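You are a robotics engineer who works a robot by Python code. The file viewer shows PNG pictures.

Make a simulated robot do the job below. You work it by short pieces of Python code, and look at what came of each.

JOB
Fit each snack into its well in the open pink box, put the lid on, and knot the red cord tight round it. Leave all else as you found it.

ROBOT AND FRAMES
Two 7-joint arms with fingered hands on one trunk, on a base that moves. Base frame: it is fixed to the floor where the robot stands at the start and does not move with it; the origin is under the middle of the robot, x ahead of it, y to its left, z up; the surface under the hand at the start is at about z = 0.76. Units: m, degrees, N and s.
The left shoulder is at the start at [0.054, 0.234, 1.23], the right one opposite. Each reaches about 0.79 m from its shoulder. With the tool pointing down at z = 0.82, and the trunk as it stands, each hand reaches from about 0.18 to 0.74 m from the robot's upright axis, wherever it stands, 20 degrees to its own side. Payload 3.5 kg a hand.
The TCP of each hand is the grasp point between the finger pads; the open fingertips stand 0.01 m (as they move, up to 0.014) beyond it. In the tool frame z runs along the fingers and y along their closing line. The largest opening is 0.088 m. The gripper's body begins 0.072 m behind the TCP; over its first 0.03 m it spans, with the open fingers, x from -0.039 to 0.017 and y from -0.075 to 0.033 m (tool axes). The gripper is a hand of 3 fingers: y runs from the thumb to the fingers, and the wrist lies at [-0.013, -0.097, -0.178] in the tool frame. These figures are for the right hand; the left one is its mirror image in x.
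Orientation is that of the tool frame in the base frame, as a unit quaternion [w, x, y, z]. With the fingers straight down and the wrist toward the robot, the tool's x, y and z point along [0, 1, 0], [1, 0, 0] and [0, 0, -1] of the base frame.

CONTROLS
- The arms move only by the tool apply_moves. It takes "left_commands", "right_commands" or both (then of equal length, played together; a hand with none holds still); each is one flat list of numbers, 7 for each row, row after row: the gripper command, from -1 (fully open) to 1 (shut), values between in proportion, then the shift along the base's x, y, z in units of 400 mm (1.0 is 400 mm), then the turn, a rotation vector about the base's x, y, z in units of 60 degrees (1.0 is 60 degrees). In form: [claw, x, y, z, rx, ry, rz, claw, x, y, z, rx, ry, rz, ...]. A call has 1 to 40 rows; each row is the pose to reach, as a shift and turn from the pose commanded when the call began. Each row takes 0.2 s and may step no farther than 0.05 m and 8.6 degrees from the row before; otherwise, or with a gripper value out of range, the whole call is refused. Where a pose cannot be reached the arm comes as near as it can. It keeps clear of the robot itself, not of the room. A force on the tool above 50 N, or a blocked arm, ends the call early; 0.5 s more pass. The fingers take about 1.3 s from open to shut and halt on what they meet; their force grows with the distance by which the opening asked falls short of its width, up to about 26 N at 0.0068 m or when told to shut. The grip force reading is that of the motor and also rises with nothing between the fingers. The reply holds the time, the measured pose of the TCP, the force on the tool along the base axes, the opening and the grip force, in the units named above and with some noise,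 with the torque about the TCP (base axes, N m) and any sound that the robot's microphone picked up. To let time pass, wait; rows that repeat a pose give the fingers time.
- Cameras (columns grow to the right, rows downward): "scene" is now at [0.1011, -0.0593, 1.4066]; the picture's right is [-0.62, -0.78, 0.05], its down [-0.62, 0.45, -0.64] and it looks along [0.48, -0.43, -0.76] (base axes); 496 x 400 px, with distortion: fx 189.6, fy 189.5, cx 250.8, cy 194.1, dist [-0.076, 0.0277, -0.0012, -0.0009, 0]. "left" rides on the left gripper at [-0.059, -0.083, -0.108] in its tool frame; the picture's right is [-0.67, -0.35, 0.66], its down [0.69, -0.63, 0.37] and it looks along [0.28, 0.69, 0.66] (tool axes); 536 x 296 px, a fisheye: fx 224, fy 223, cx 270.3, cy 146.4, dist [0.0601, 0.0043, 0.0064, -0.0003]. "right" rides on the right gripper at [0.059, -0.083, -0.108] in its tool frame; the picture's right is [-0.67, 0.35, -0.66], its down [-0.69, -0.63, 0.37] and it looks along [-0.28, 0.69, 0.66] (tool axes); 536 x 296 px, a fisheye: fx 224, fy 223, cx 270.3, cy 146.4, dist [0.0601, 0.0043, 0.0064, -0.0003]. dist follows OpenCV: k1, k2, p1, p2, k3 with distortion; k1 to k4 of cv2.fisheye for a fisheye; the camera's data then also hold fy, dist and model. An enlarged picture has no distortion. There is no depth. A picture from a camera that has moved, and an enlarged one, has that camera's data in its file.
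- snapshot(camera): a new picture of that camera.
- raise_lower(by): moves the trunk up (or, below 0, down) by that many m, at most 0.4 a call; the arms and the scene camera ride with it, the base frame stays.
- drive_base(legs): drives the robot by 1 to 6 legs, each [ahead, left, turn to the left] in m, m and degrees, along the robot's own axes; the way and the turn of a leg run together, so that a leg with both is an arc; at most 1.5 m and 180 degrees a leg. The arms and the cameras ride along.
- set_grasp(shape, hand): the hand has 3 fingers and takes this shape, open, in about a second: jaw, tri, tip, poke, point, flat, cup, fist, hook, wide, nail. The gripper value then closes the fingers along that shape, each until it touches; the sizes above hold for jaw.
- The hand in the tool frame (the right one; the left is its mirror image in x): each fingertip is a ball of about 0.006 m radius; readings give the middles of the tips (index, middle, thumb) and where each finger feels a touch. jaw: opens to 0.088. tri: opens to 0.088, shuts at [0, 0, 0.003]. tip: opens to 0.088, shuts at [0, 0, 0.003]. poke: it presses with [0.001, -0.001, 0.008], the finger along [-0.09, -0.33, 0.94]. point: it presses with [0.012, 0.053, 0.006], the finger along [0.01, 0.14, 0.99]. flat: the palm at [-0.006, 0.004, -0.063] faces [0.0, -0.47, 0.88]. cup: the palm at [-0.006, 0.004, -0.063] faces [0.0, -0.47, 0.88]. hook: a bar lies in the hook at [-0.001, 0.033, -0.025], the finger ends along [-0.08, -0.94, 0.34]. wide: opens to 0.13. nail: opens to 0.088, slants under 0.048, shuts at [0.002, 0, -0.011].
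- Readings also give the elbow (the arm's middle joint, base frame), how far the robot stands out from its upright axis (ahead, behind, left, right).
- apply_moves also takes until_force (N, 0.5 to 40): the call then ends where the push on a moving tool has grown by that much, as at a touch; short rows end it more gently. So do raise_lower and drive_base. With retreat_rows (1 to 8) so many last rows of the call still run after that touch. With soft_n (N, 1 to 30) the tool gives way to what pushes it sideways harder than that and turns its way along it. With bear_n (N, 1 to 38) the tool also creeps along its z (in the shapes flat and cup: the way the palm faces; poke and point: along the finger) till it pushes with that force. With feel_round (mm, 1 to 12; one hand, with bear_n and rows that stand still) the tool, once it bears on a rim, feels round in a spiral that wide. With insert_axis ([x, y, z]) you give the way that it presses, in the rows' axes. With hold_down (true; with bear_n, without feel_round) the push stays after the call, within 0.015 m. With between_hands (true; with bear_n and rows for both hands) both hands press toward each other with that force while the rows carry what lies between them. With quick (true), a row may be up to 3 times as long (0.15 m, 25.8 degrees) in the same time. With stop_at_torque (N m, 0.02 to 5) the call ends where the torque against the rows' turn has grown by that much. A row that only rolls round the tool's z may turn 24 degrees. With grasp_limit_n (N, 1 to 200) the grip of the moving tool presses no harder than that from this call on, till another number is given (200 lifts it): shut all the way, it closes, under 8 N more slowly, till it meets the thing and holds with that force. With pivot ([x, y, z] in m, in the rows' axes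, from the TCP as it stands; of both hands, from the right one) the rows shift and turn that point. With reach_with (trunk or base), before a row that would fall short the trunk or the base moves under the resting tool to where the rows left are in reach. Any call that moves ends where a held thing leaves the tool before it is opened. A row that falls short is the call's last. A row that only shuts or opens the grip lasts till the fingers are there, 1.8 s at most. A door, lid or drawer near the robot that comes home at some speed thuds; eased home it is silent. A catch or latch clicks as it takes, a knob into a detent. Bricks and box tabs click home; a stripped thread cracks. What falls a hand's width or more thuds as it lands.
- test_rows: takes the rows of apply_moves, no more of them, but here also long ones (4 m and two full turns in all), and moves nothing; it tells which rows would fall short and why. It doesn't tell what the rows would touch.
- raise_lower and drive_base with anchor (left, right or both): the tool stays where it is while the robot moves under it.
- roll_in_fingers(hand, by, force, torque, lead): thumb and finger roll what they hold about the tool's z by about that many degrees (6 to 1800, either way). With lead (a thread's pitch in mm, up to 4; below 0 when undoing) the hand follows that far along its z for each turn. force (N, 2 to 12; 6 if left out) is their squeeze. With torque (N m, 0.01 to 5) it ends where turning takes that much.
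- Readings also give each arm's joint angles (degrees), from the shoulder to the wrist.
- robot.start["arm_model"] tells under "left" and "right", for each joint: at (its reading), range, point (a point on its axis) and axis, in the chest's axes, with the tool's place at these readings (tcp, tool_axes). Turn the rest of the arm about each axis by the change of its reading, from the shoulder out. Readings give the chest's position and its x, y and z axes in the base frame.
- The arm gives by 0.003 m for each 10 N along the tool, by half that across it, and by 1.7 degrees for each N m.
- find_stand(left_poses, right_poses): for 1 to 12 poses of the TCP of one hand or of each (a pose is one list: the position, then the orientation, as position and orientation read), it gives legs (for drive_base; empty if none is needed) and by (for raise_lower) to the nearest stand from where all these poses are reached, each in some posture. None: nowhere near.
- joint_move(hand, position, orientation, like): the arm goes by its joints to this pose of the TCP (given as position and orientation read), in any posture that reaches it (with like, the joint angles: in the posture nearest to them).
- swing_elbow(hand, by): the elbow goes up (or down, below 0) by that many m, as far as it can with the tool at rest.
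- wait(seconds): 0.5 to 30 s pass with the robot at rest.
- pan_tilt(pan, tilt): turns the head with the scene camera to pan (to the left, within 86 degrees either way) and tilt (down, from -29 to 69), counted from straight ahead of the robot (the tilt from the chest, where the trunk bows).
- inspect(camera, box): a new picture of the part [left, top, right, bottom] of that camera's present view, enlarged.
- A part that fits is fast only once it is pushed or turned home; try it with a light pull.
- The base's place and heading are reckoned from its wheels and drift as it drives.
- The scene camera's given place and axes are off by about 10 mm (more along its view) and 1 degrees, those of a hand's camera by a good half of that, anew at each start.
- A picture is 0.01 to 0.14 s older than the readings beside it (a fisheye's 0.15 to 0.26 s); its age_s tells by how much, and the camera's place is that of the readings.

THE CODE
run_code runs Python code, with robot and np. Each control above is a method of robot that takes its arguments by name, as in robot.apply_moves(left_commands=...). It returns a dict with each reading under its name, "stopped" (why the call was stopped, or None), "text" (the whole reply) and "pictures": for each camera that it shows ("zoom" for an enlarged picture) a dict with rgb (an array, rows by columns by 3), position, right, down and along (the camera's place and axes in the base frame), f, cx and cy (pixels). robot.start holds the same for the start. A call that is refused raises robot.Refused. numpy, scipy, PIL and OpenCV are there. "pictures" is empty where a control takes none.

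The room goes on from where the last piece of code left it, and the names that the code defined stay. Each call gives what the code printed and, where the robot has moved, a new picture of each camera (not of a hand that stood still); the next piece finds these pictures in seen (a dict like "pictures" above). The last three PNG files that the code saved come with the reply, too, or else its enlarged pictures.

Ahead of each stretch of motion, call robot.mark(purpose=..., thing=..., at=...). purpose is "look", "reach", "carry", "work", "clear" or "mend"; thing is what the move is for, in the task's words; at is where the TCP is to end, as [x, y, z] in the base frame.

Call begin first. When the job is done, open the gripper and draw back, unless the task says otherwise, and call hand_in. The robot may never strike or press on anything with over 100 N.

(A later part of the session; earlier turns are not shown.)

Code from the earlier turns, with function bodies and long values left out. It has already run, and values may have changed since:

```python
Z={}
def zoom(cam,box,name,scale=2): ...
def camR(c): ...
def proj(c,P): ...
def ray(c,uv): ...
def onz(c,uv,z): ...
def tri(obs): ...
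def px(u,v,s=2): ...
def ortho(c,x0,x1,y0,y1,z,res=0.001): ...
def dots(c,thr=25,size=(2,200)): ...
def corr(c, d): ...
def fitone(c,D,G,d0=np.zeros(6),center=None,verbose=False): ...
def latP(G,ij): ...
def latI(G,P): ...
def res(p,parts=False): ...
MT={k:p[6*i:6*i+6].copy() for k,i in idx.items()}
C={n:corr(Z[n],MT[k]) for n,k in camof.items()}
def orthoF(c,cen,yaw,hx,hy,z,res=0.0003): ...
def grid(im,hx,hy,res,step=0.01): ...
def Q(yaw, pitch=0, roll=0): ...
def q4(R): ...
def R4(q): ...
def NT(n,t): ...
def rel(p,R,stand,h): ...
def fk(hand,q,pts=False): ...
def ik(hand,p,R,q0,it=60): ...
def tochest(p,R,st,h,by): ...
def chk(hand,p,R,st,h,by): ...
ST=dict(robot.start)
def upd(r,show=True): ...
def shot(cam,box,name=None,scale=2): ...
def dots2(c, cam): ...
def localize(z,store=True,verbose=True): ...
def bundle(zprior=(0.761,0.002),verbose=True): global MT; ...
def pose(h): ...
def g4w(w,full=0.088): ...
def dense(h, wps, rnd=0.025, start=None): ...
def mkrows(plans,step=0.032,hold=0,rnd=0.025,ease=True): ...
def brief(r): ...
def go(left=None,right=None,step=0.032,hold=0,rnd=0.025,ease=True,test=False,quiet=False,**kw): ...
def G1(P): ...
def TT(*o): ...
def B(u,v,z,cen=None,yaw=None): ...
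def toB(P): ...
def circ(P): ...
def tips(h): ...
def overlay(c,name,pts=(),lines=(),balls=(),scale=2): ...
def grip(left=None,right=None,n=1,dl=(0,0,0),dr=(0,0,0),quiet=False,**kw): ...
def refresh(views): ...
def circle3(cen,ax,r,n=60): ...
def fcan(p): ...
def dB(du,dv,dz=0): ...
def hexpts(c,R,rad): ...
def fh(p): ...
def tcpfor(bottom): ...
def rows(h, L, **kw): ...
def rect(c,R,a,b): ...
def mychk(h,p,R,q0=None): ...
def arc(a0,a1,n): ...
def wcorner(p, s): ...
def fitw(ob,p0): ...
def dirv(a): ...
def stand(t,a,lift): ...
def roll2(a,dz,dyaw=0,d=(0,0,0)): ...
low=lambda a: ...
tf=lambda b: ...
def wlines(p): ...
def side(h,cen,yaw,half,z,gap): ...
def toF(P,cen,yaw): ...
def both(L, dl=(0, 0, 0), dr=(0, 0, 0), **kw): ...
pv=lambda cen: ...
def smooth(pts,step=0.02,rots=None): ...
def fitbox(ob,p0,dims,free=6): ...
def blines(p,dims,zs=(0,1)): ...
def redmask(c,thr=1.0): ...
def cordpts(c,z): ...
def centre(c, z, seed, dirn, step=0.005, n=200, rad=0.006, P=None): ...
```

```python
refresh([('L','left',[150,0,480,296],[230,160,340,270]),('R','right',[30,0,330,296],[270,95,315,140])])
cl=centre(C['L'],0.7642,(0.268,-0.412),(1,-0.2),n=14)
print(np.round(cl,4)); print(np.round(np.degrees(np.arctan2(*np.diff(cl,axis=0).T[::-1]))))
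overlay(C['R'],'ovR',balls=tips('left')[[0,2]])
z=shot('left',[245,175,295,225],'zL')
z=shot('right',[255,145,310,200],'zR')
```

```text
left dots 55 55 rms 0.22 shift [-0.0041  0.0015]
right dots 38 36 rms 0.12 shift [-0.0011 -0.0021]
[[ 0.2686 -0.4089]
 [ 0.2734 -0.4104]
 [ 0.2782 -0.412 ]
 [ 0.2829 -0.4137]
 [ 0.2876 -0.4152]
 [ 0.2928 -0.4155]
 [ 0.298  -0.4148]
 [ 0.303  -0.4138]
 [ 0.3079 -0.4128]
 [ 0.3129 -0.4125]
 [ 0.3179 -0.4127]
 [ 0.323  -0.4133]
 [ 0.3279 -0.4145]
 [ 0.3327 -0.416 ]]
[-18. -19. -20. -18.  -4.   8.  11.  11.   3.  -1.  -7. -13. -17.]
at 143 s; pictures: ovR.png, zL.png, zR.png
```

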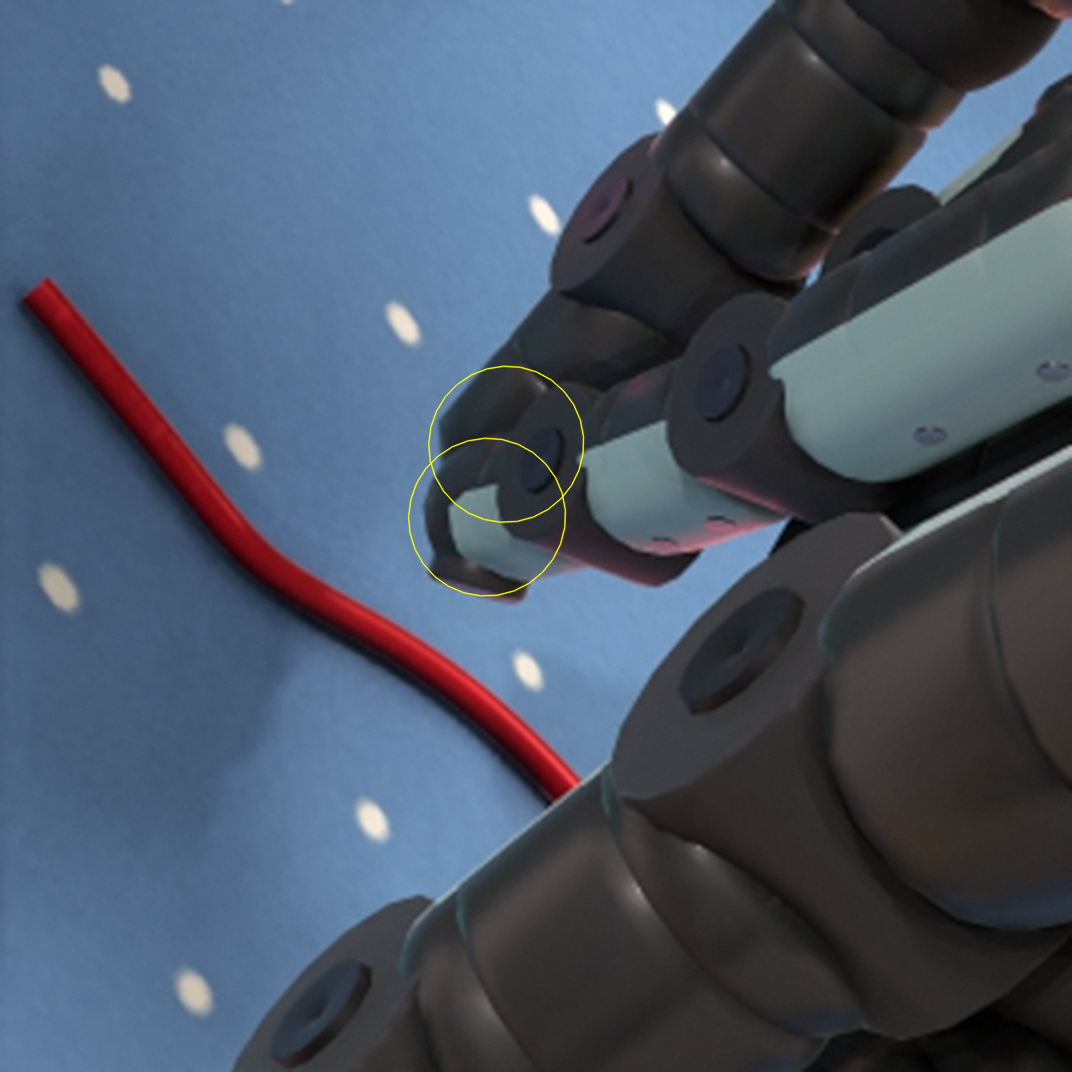

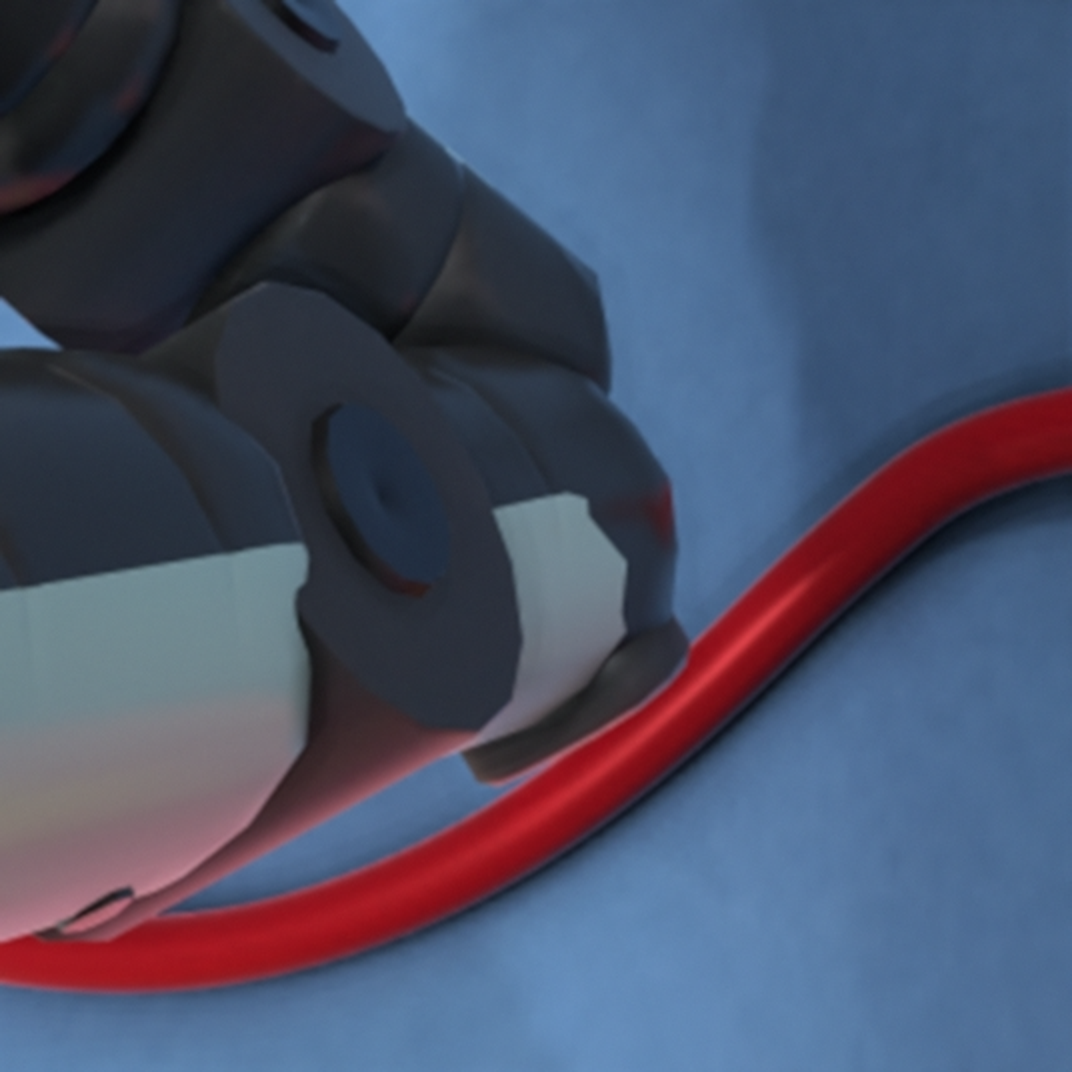

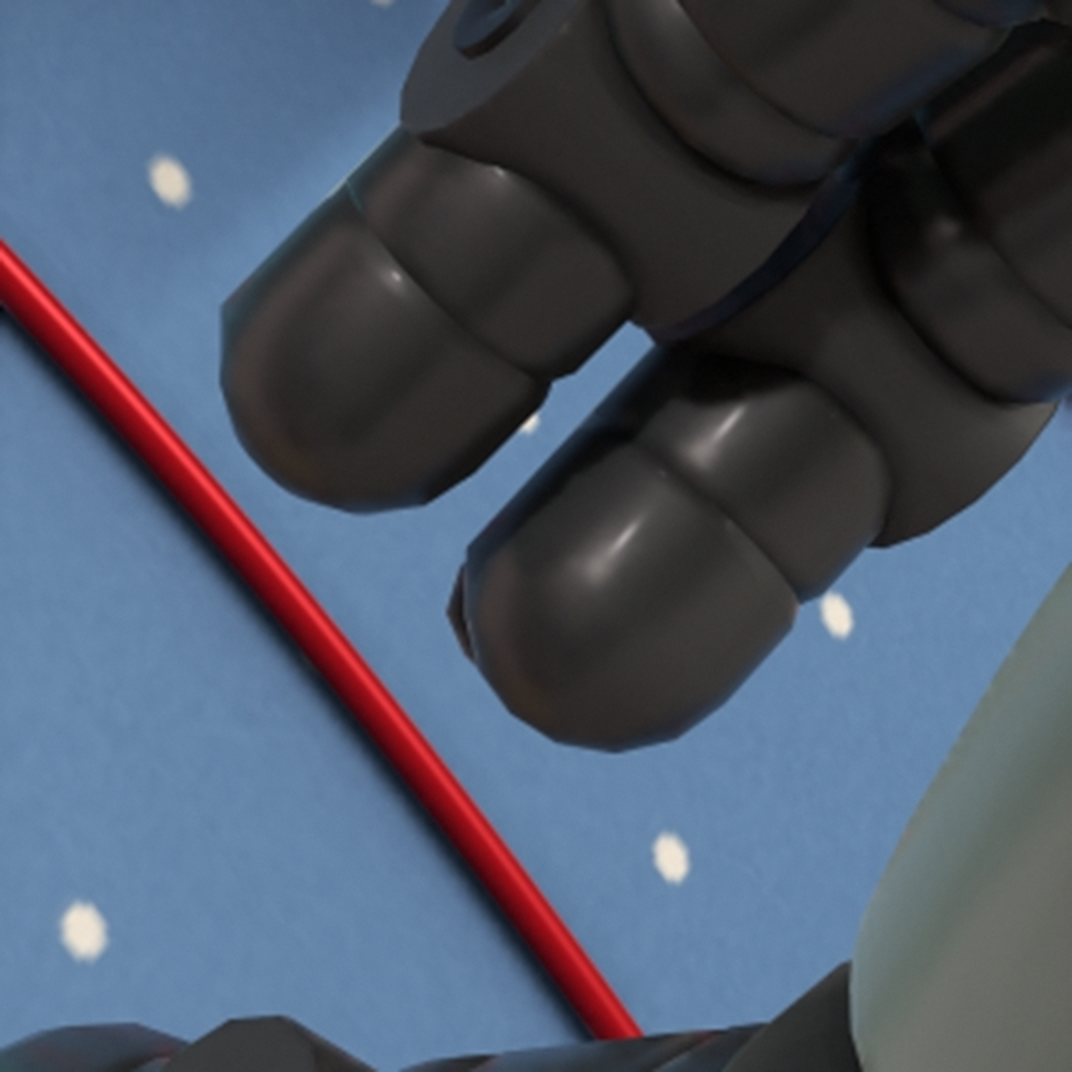

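```python
robot.mark(purpose='mend',thing='red cord',at=[0.298,-0.415,0.769])
g=g4w(0.010)
r=rows('left',[(g,(0,0.0005,-z),(0,0,0)) for z in (0.004,0.010,0.015,0.018)])
print(ST['left_fingertips'])
r=grip(left=g,n=5,bear_n=8,grasp_limit_n=200)
print(ST['left_fingertips'])
refresh([('L','left',[150,0,480,296],[240,165,310,235])])
overlay(C['L'],'ovL',balls=tips('left')[[0,2]])
print(C['L']['position']-Z['L']['position'])
```

```text
left [ 0.2978 -0.4164  0.7704] yaw/pitch/roll [-80.2  -0.1   0.2] F [0.4, 0.0, 1.2] T [0.01, 0.03, -0.01] w 0.0113 gf 0.1 q [45.2, 2.3, -70.9, 88.2, 44.8, -69.9, 38.2]
right [ 0.2436 -0.5782  0.8507] yaw/pitch/roll [77.9  0.3  0. ] F [-0.7, -0.2, 0.2] T [0.0, 0.01, -0.01] w 0.0246 gf 0.0 q [-8.2, 77.8, -7.6, 114.2, 129.2, -75.5, -58.3]
t 144.4 stopped None ["left joints allow a turn about the tool's z of: [80.0, -30.0]"]
[[-0.0007, 0.0101, 0.002], [0.0071, -0.0033, -0.04], [-0.0006, -0.0124, 0.0023]]
left [ 0.2976 -0.4163  0.7697] yaw/pitch/roll [-80.2   0.    0.2] F [-0.4, 0.6, 6.6] T [0.03, 0.0, -0.02] w 0.0096 gf 0.0 q [45.2, 2.2, -70.9, 87.9, 44.6, -69.6, 38.1]
right [ 0.2434 -0.5783  0.8507] yaw/pitch/roll [77.9  0.3  0. ] F [0.2, 0.3, 0.6] T [0.01, 0.01, -0.02] w 0.0246 gf 0.2 q [-8.2, 77.7, -7.7, 114.1, 129.3, -75.6, -58.4]
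t 145.9 stopped None ['left_mean force: [0.45, 0.89, 6.82]', 'left_touch: [[-0.0023, 0.009, 0.0096], -, [-0.0035, -0.0117, 0.0091]]', 'right_mean force: [-0.11, -0.18, -0.12]', "left joints allow a turn about the tool's z of: [80.0, -30.0]"]
[[-0.0014, 0.0069, 0.0025], [0.0071, -0.0033, -0.04], [-0.0005, -0.0087, 0.0022]]
left dots 46 46 rms 0.26 shift [0.0007 0.0014]
[-0.0017 -0.0077 -0.0081]
at 146 s; pictures: scene, left, ovL.png
```

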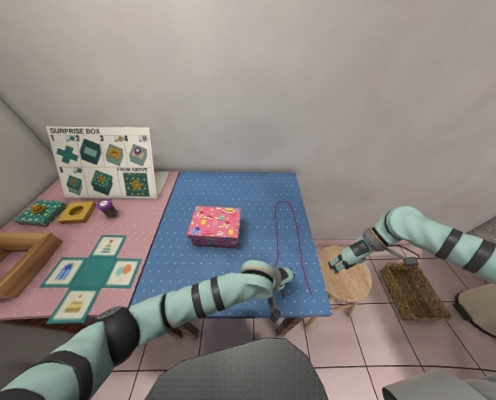

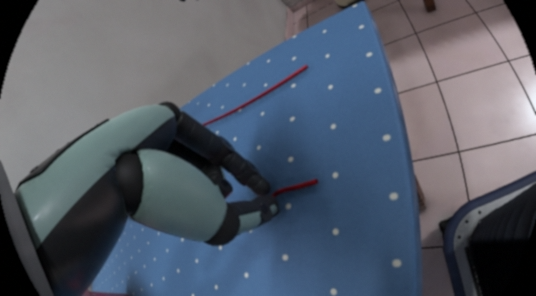

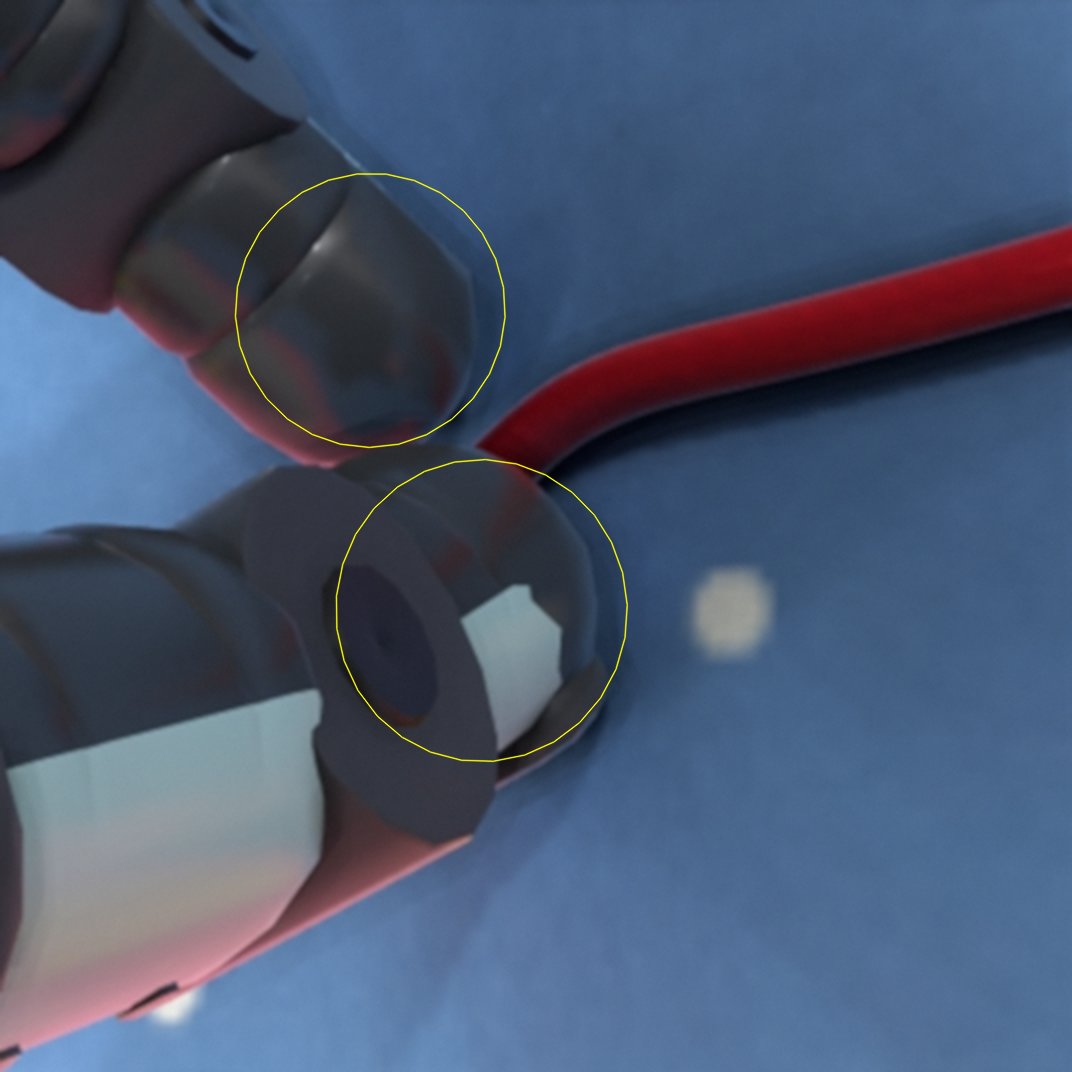

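```python
r=grip(left=1,n=3,bear_n=7)
print(ST['left_fingertips'])
refresh([('L','left',[150,0,480,296],[240,165,310,235])])
overlay(C['L'],'ovL',balls=tips('left')[[0,2]])
z=shot('right',[250,95,305,150],'zR')
```

```text
left [ 0.2983 -0.4162  0.7691] yaw/pitch/roll [-80.2  -0.1   0.2] F [-0.3, -0.5, -0.7] T [0.0, -0.01, 0.03] w 0.0 gf 25.5 q [45.1, 2.2, -71.0, 87.8, 44.6, -69.5, 38.0]
right [ 0.2438 -0.5785  0.8506] yaw/pitch/roll [77.9  0.3  0. ] F [0.3, 0.0, -0.2] T [-0.01, 0.01, -0.03] w 0.0246 gf 0.0 q [-8.2, 77.8, -7.6, 114.2, 129.3, -75.6, -58.4]
t 147.0 stopped None ['left_mean force: [-0.53, 1.24, 5.91]', 'right_mean force: [0.11, -0.09, 0.18]', "left joints allow a turn about the tool's z of: [80.0, -30.0]"]
[[-0.0047, -0.016, -0.0056], [0.0072, -0.002, -0.0436], [0.0035, 0.009, -0.0045]]
left dots 49 49 rms 0.25 shift [ 0.0001 -0.0015]
at 147 s; pictures: scene, left, ovL.png, zR.png
```

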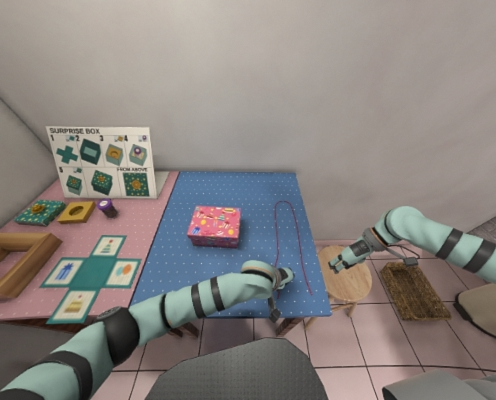

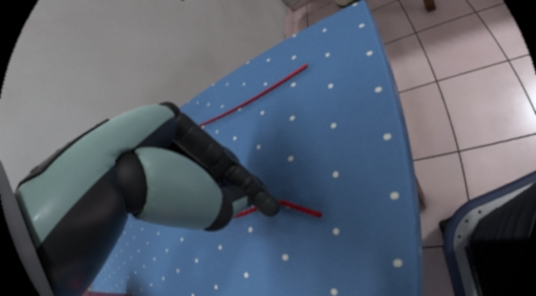

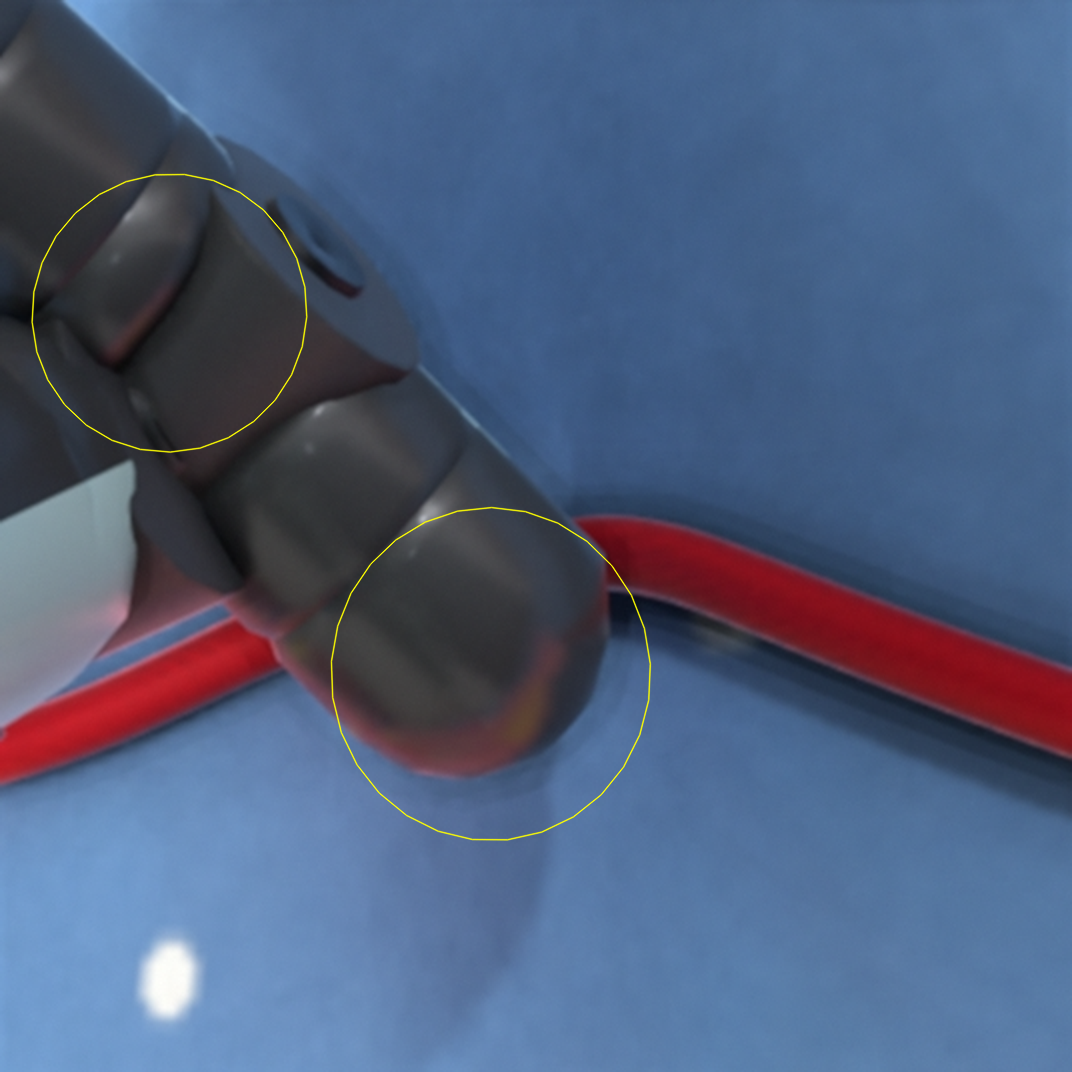

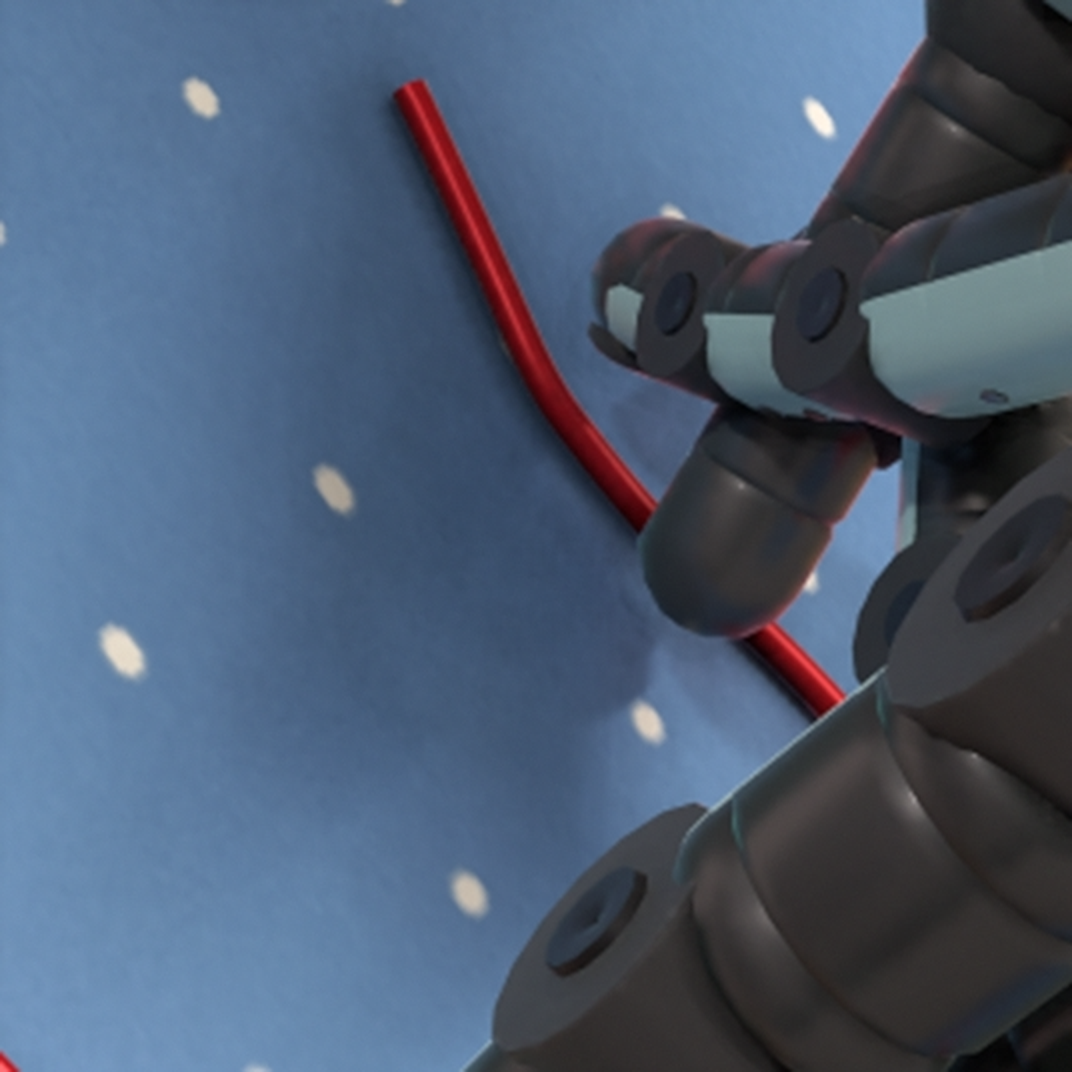

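```python
refresh([('L','left',[150,0,480,296],[265,180,335,250]),('R','right',[30,0,330,296],[235,90,305,160]),('R2','right',[30,0,330,296],[220,120,290,190])])
overlay(C['L'],'ovL'); overlay(C['R'],'ovR'); overlay(C['R2'],'ovR2')
P=cordpts(C['R'],0.7642); P=P[P[:,1]>-0.45]; s=P[np.argmin(P[:,0])]
cl=centre(C['R'],0.7642,s[:2]+[0.002,0],(1,-0.6),step=0.002,n=30,rad=0.004,P=P[:,:2])
print(np.round(cl[[0,-1]],4)); print(np.round(np.degrees(np.arctan2(*np.diff(cl,axis=0).T[::-1]))))
P=cordpts(C['R2'],0.7642); P=P[P[:,1]<-0.46]; s=P[np.argmin(P[:,0])]
cl=centre(C['R2'],0.7642,s[:2]+[0.002,0],(1,-0.2),step=0.003,n=30,rad=0.004,P=P[:,:2])
print(np.round(cl[[0,-1]],4)); print(np.round(np.degrees(np.arctan2(*np.diff(cl,axis=0).T[::-1]))))
```

```text
left dots 49 49 rms 0.25 shift [ 0.0001 -0.0015]
right dots 42 40 rms 0.11 shift [-0.0018 -0.0025]
right dots 42 40 rms 0.11 shift [-0.0019 -0.0025]
[[ 0.2723 -0.3895]
 [ 0.3051 -0.4111]]
[-42. -43. -43. -40. -43. -44. -44. -45. -44. -43. -44. -39. -33. -28. -20. -20. -19. -15. -10.  -8.]
[[ 0.2356 -0.4911]
 [ 0.3186 -0.5168]]
[-10. -11. -11. -12. -12. -12. -14. -14. -15. -13. -16. -15. -16. -17. -18. -18. -18. -19. -19. -20. -20. -20. -21. -21. -23. -22. -23. -23. -24.]
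at 147 s; pictures: ovL.png, ovR.png, ovR2.png
```

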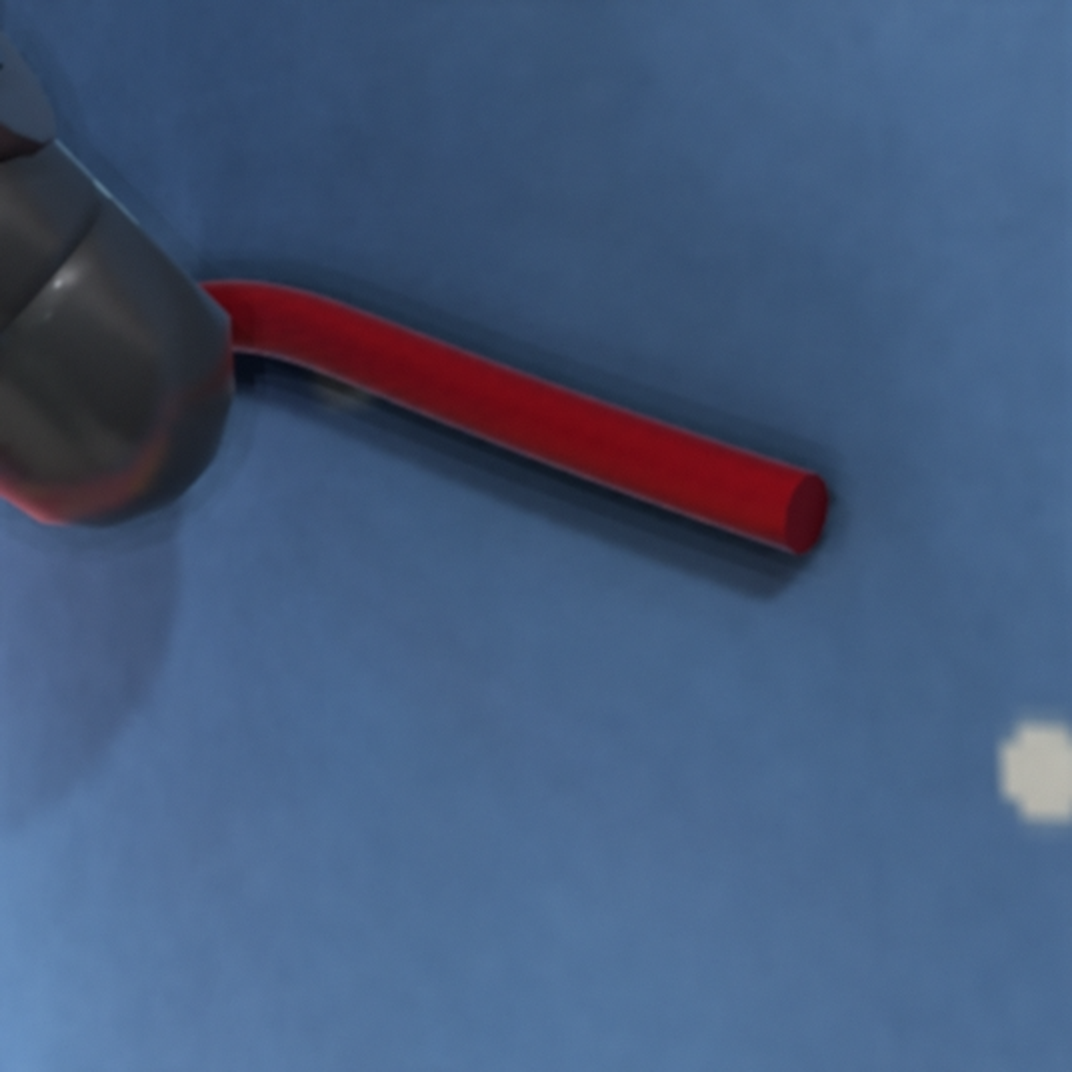

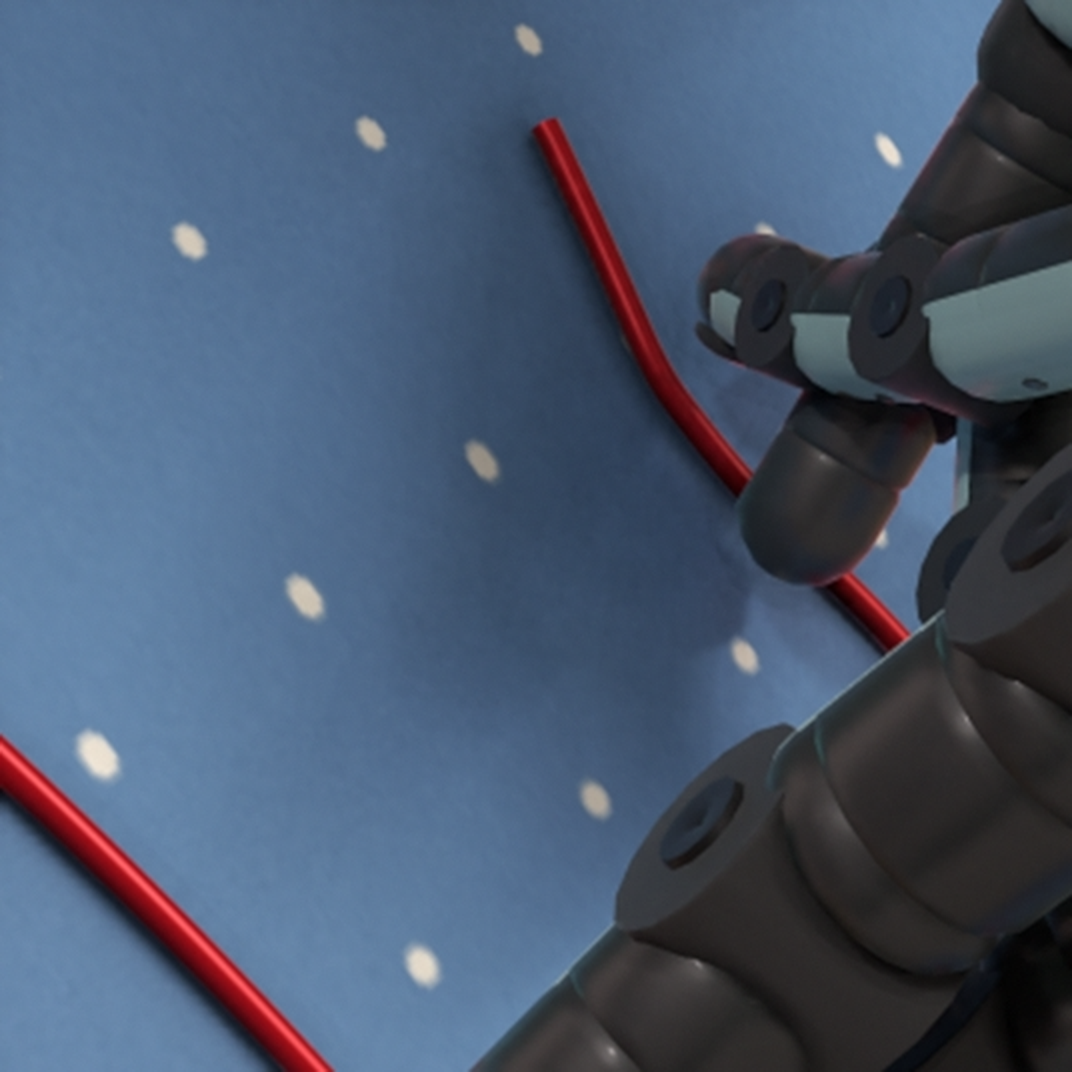

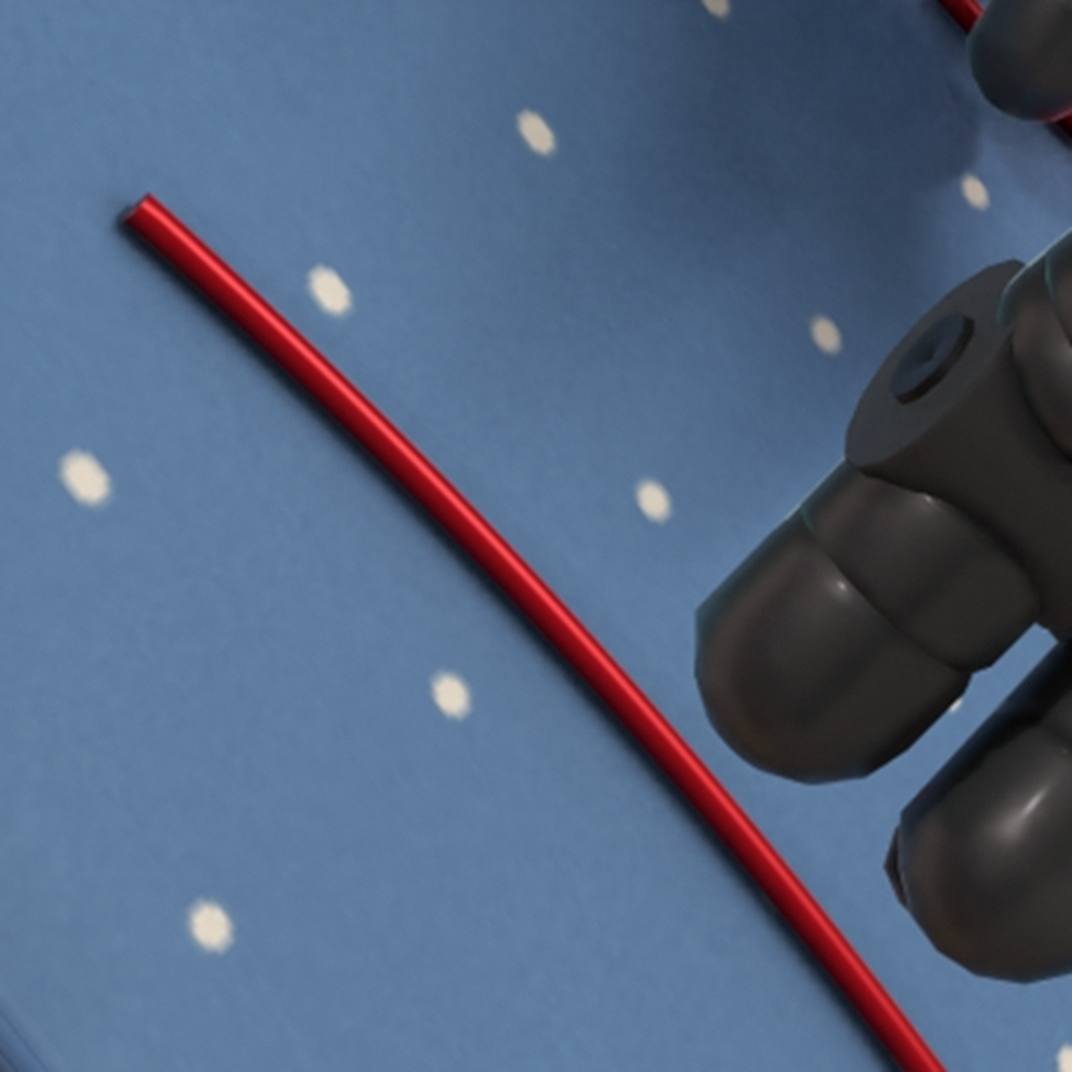

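```python
z=shot('right',[225,115,345,235],'zR'); c=corr(z,MT['right'])
overlay(c,'ovR',balls=tips('right'))
z2=shot('scene',[315,235,385,285],'zS')
print(ST['right_fingertips'])
```

```text
[[0.0049, 0.0172, 0.0027], [-0.0086, 0.0186, 0.0034], [-0.0002, -0.0189, 0.002]]
at 147 s; pictures: zR.png, ovR.png, zS.png
```

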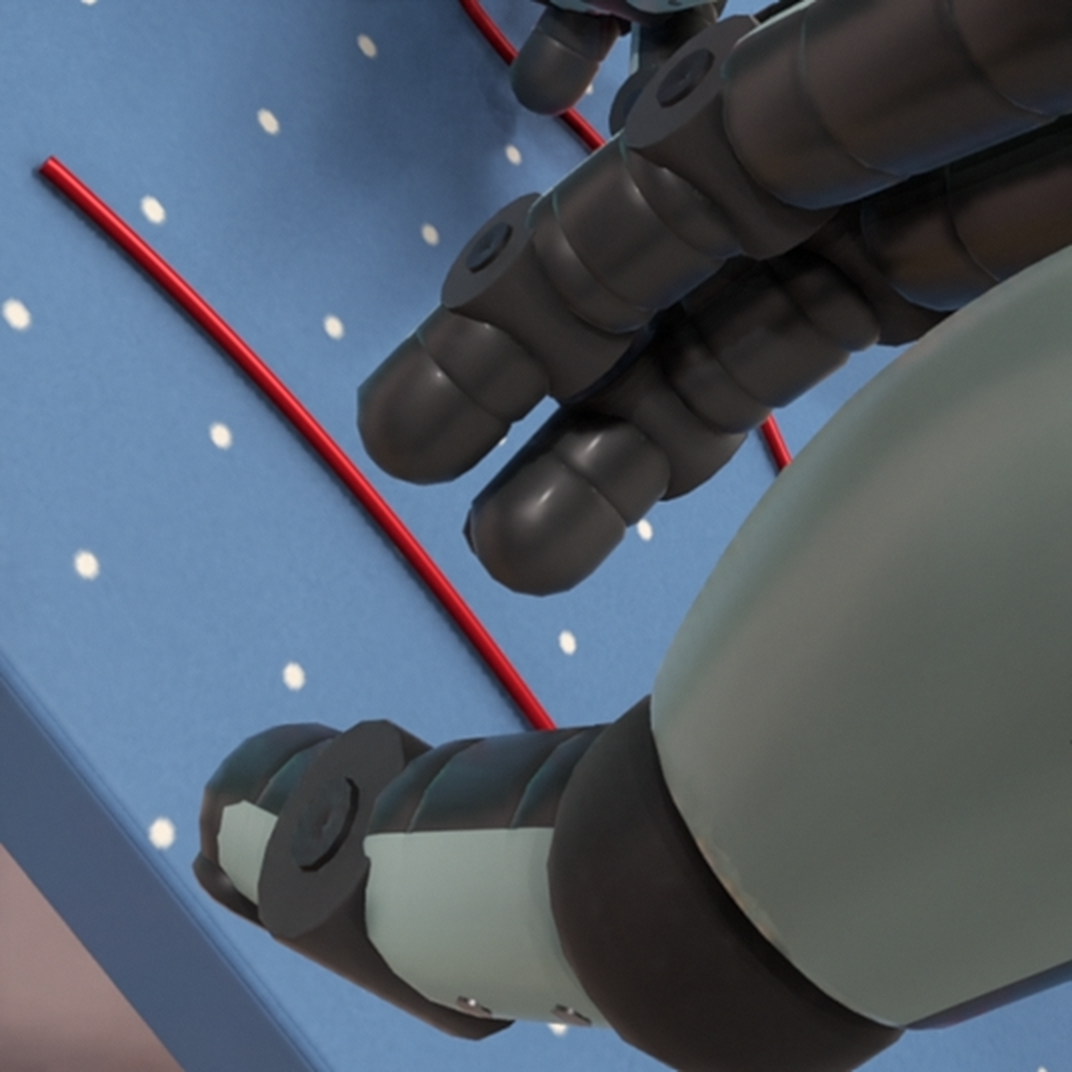

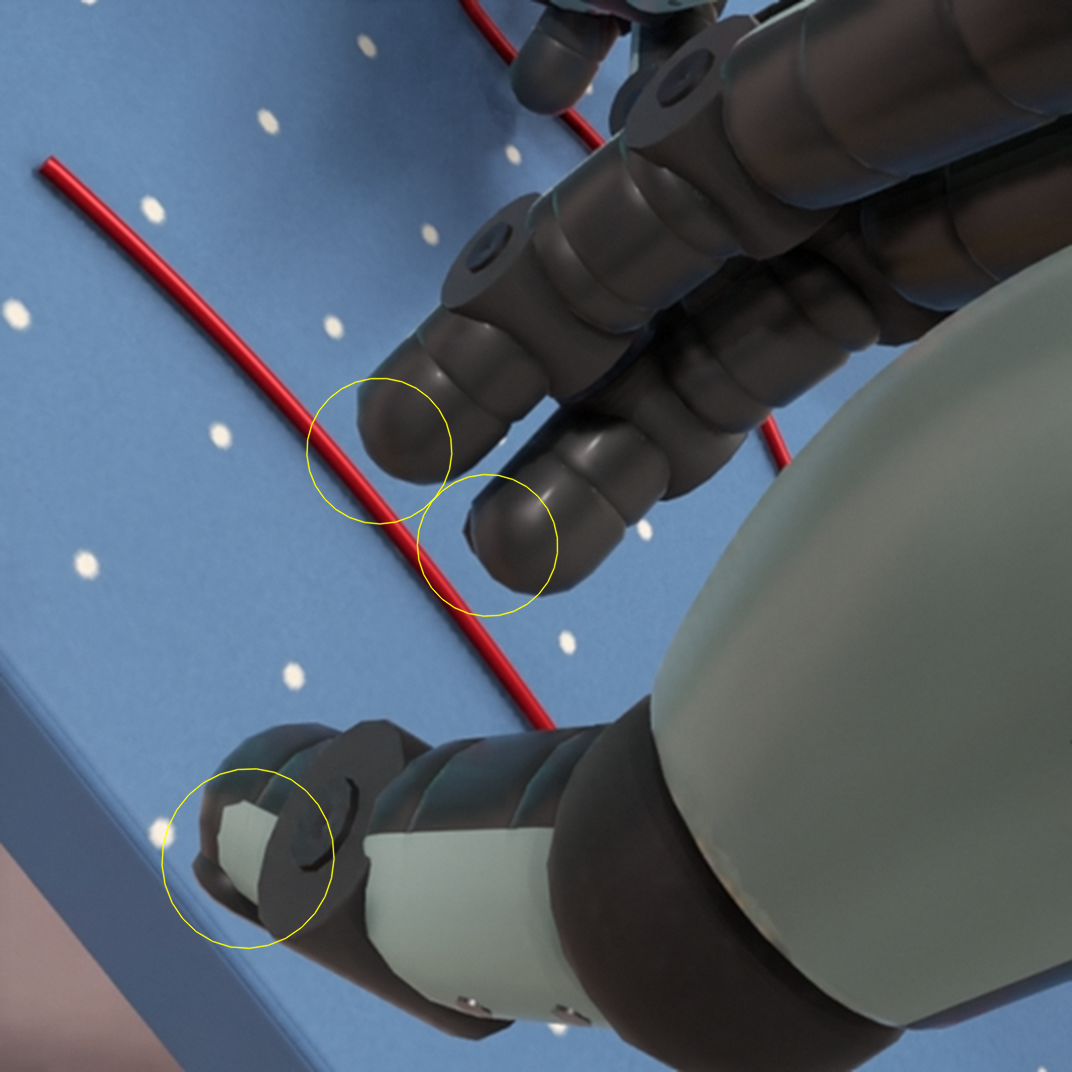

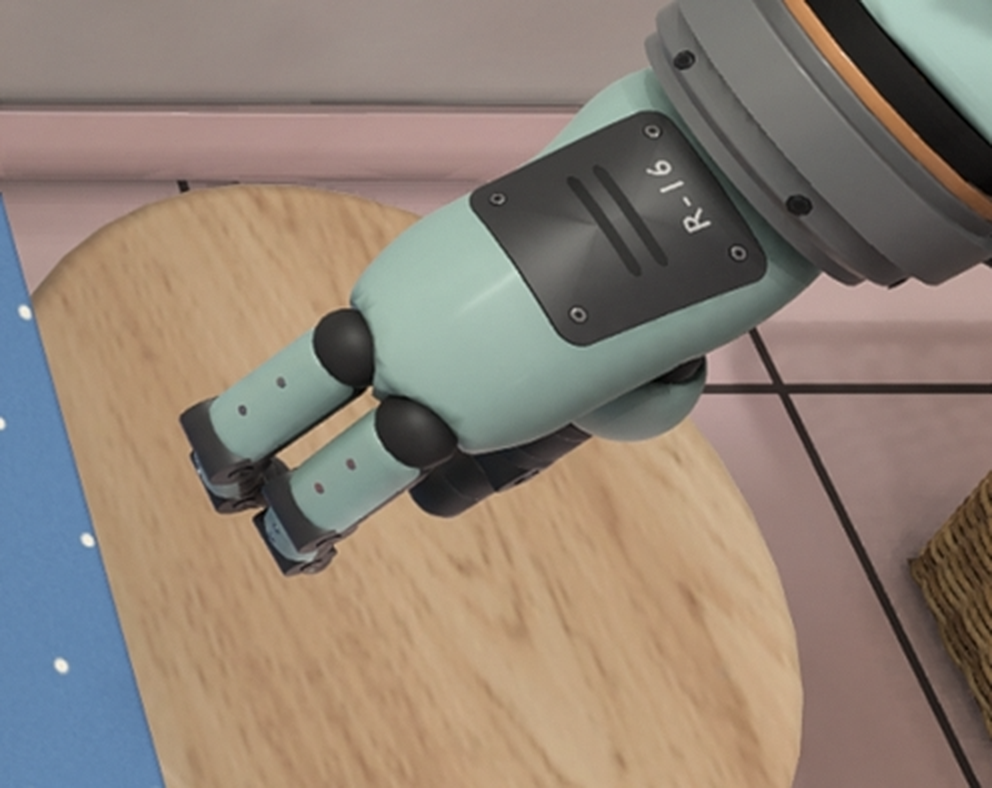

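```python
refresh([('L','left',[150,0,480,296],[190,150,340,296])])
P=cordpts(C['R'],0.7642); P=P[P[:,1]>-0.45]
for x in np.arange(0.275,0.335,0.005):
    m=abs(P[:,0]-x)<0.001
    if m.sum()>3: print(round(x,3),round(float(np.median(P[m,1])),4),end=' | ')
print()
P=cordpts(C['L'],0.7642); P=P[P[:,1]>-0.45]
for x in np.arange(0.275,0.36,0.005):
    m=abs(P[:,0]-x)<0.001
    if m.sum()>3: print(round(x,3),round(float(np.median(P[m,1])),4),end=' | ')
```

```text
left dots 48 48 rms 0.25 shift [ 0.0001 -0.0015]
0.275 -0.3919 | 0.28 -0.3965 | 0.285 -0.4014 | 0.29 -0.4058 | 0.295 -0.4085 | 0.3 -0.4101 | 0.32 -0.4137 | 0.325 -0.4148 | 
0.275 -0.394 | 0.28 -0.3986 | 0.285 -0.4035 | 0.29 -0.4079 | 0.31 -0.4135 | 0.315 -0.4144 | 0.32 -0.4152 | 0.325 -0.4161 | 0.33 -0.4167 |
at 147 s; pictures: 361_zoom.png, 362_zoom.png
```

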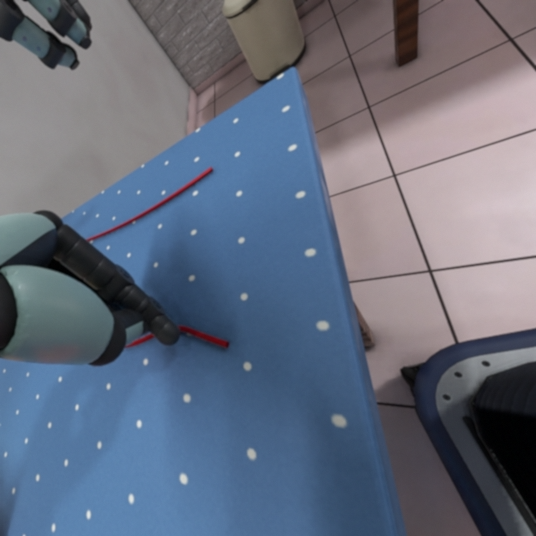

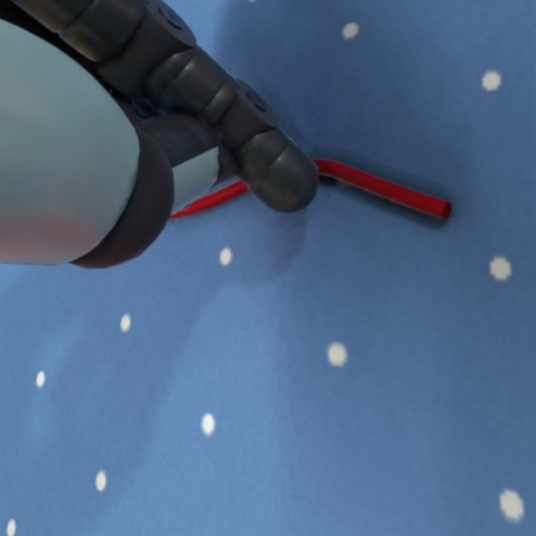

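```python
robot.mark(purpose='mend',thing='red cord',at=[0.302,-0.4115,0.770])
p0=pose('left')[0]; g=g4w(0.014)
r=go(left=[(p0+[0,0,0.010],Q(-84),1.0),(np.array([0.301,-0.4125,0.784]),Q(-97),g),(np.array([0.302,-0.4115,0.776]),Q(-104),g)],step=0.02,hold=1,rnd=0.006)
print(ST['left_fingertips'])
r=rows('left',[(None,(0,0,-z),(0,0,0)) for z in (0.002,0.004,0.006,0.008)],until_force=1.5)
print(ST['left_fingertips'])
r=grip(left=1,n=2,bear_n=1.5,grasp_limit_n=1)
print(ST['left_fingertips'])
refresh([('L','left',[150,0,480,296],[235,160,325,250])])
overlay(C['L'],'ovL',balls=tips('left')[[0,2]])
z=shot('right',[245,85,315,155],'zR')
```

```text
left [ 0.3018 -0.4108  0.7751] yaw/pitch/roll [-103.8   -0.3    0.2] F [0.0, 0.1, 0.0] T [0.03, -0.03, -0.02] w 0.0121 gf 0.0 q [54.0, 5.4, -73.1, 83.7, 68.4, -61.1, 6.7]
right [ 0.2436 -0.5782  0.8507] yaw/pitch/roll [77.9  0.3  0. ] F [0.1, 1.1, 0.2] T [0.0, 0.01, 0.02] w 0.0246 gf 0.0 q [-8.3, 77.8, -7.6, 114.2, 129.2, -75.5, -58.4]
t 148.9 stopped None ["left joints allow a turn about the tool's z of: [60.0, -60.0]"]
[[0.0004, 0.0133, 0.0036], [0.0085, -0.0032, -0.0396], [0.0006, -0.0134, 0.0033]]
left [ 0.3023 -0.4099  0.7706] yaw/pitch/roll [-103.6   -0.1    0.1] F [0.1, 0.0, -0.3] T [0.02, 0.04, -0.02] w 0.0121 gf 0.1 q [53.6, 5.2, -73.3, 82.9, 68.1, -60.4, 6.0]
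right [ 0.2438 -0.5783  0.8506] yaw/pitch/roll [77.9  0.3  0. ] F [-0.5, -0.5, 0.5] T [0.01, 0.02, -0.04] w 0.0246 gf 0.0 q [-8.3, 77.8, -7.6, 114.2, 129.2, -75.5, -58.4]
t 150.3 stopped stopped in row 4 (left hand): the force on the tool changed by as much as was asked; the commanded pose now lies on the row's line, as far along as the tool got ["left joints allow a turn about the tool's z of: [60.0, -60.0]", "stopped in row 4 (left hand): the force on the tool changed by as much as was asked; the commanded pose now lies on the row's line, as far along as the tool got"]
[[-0.0004, 0.0124, 0.0029], [0.0085, -0.0032, -0.0396], [0.0006, -0.0134, 0.0033]]
left [ 0.3024 -0.4102  0.7701] yaw/pitch/roll [-103.7   -0.     0.1] F [-0.4, 0.1, 1.7] T [-0.02, -0.03, 0.0] w 0.0 gf 1.2 q [53.6, 5.1, -73.3, 82.7, 68.1, -60.3, 5.9]
right [ 0.2437 -0.5782  0.8507] yaw/pitch/roll [77.9  0.3  0. ] F [0.1, 0.7, 0.8] T [-0.04, -0.03, 0.01] w 0.0246 gf 0.1 q [-8.2, 77.8, -7.6, 114.2, 129.2, -75.5, -58.4]
t 151.6 stopped None ['left_mean force: [0.25, -0.1, 0.7]', 'left_touch: [[-0.0039, 0.0033, 0.0072], -, -]', 'right_mean force: [-0.02, -0.14, -0.09]', "left joints allow a turn about the tool's z of: [60.0, -60.0]"]
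[[-0.0017, 0.0036, 0.0036], [0.0081, -0.0028, -0.0404], [-0.0004, -0.0041, 0.0038]]
left dots 43 43 rms 0.27 shift [-0.0003 -0.0001]
at 152 s; pictures: scene, left, ovL.png, zR.png
```

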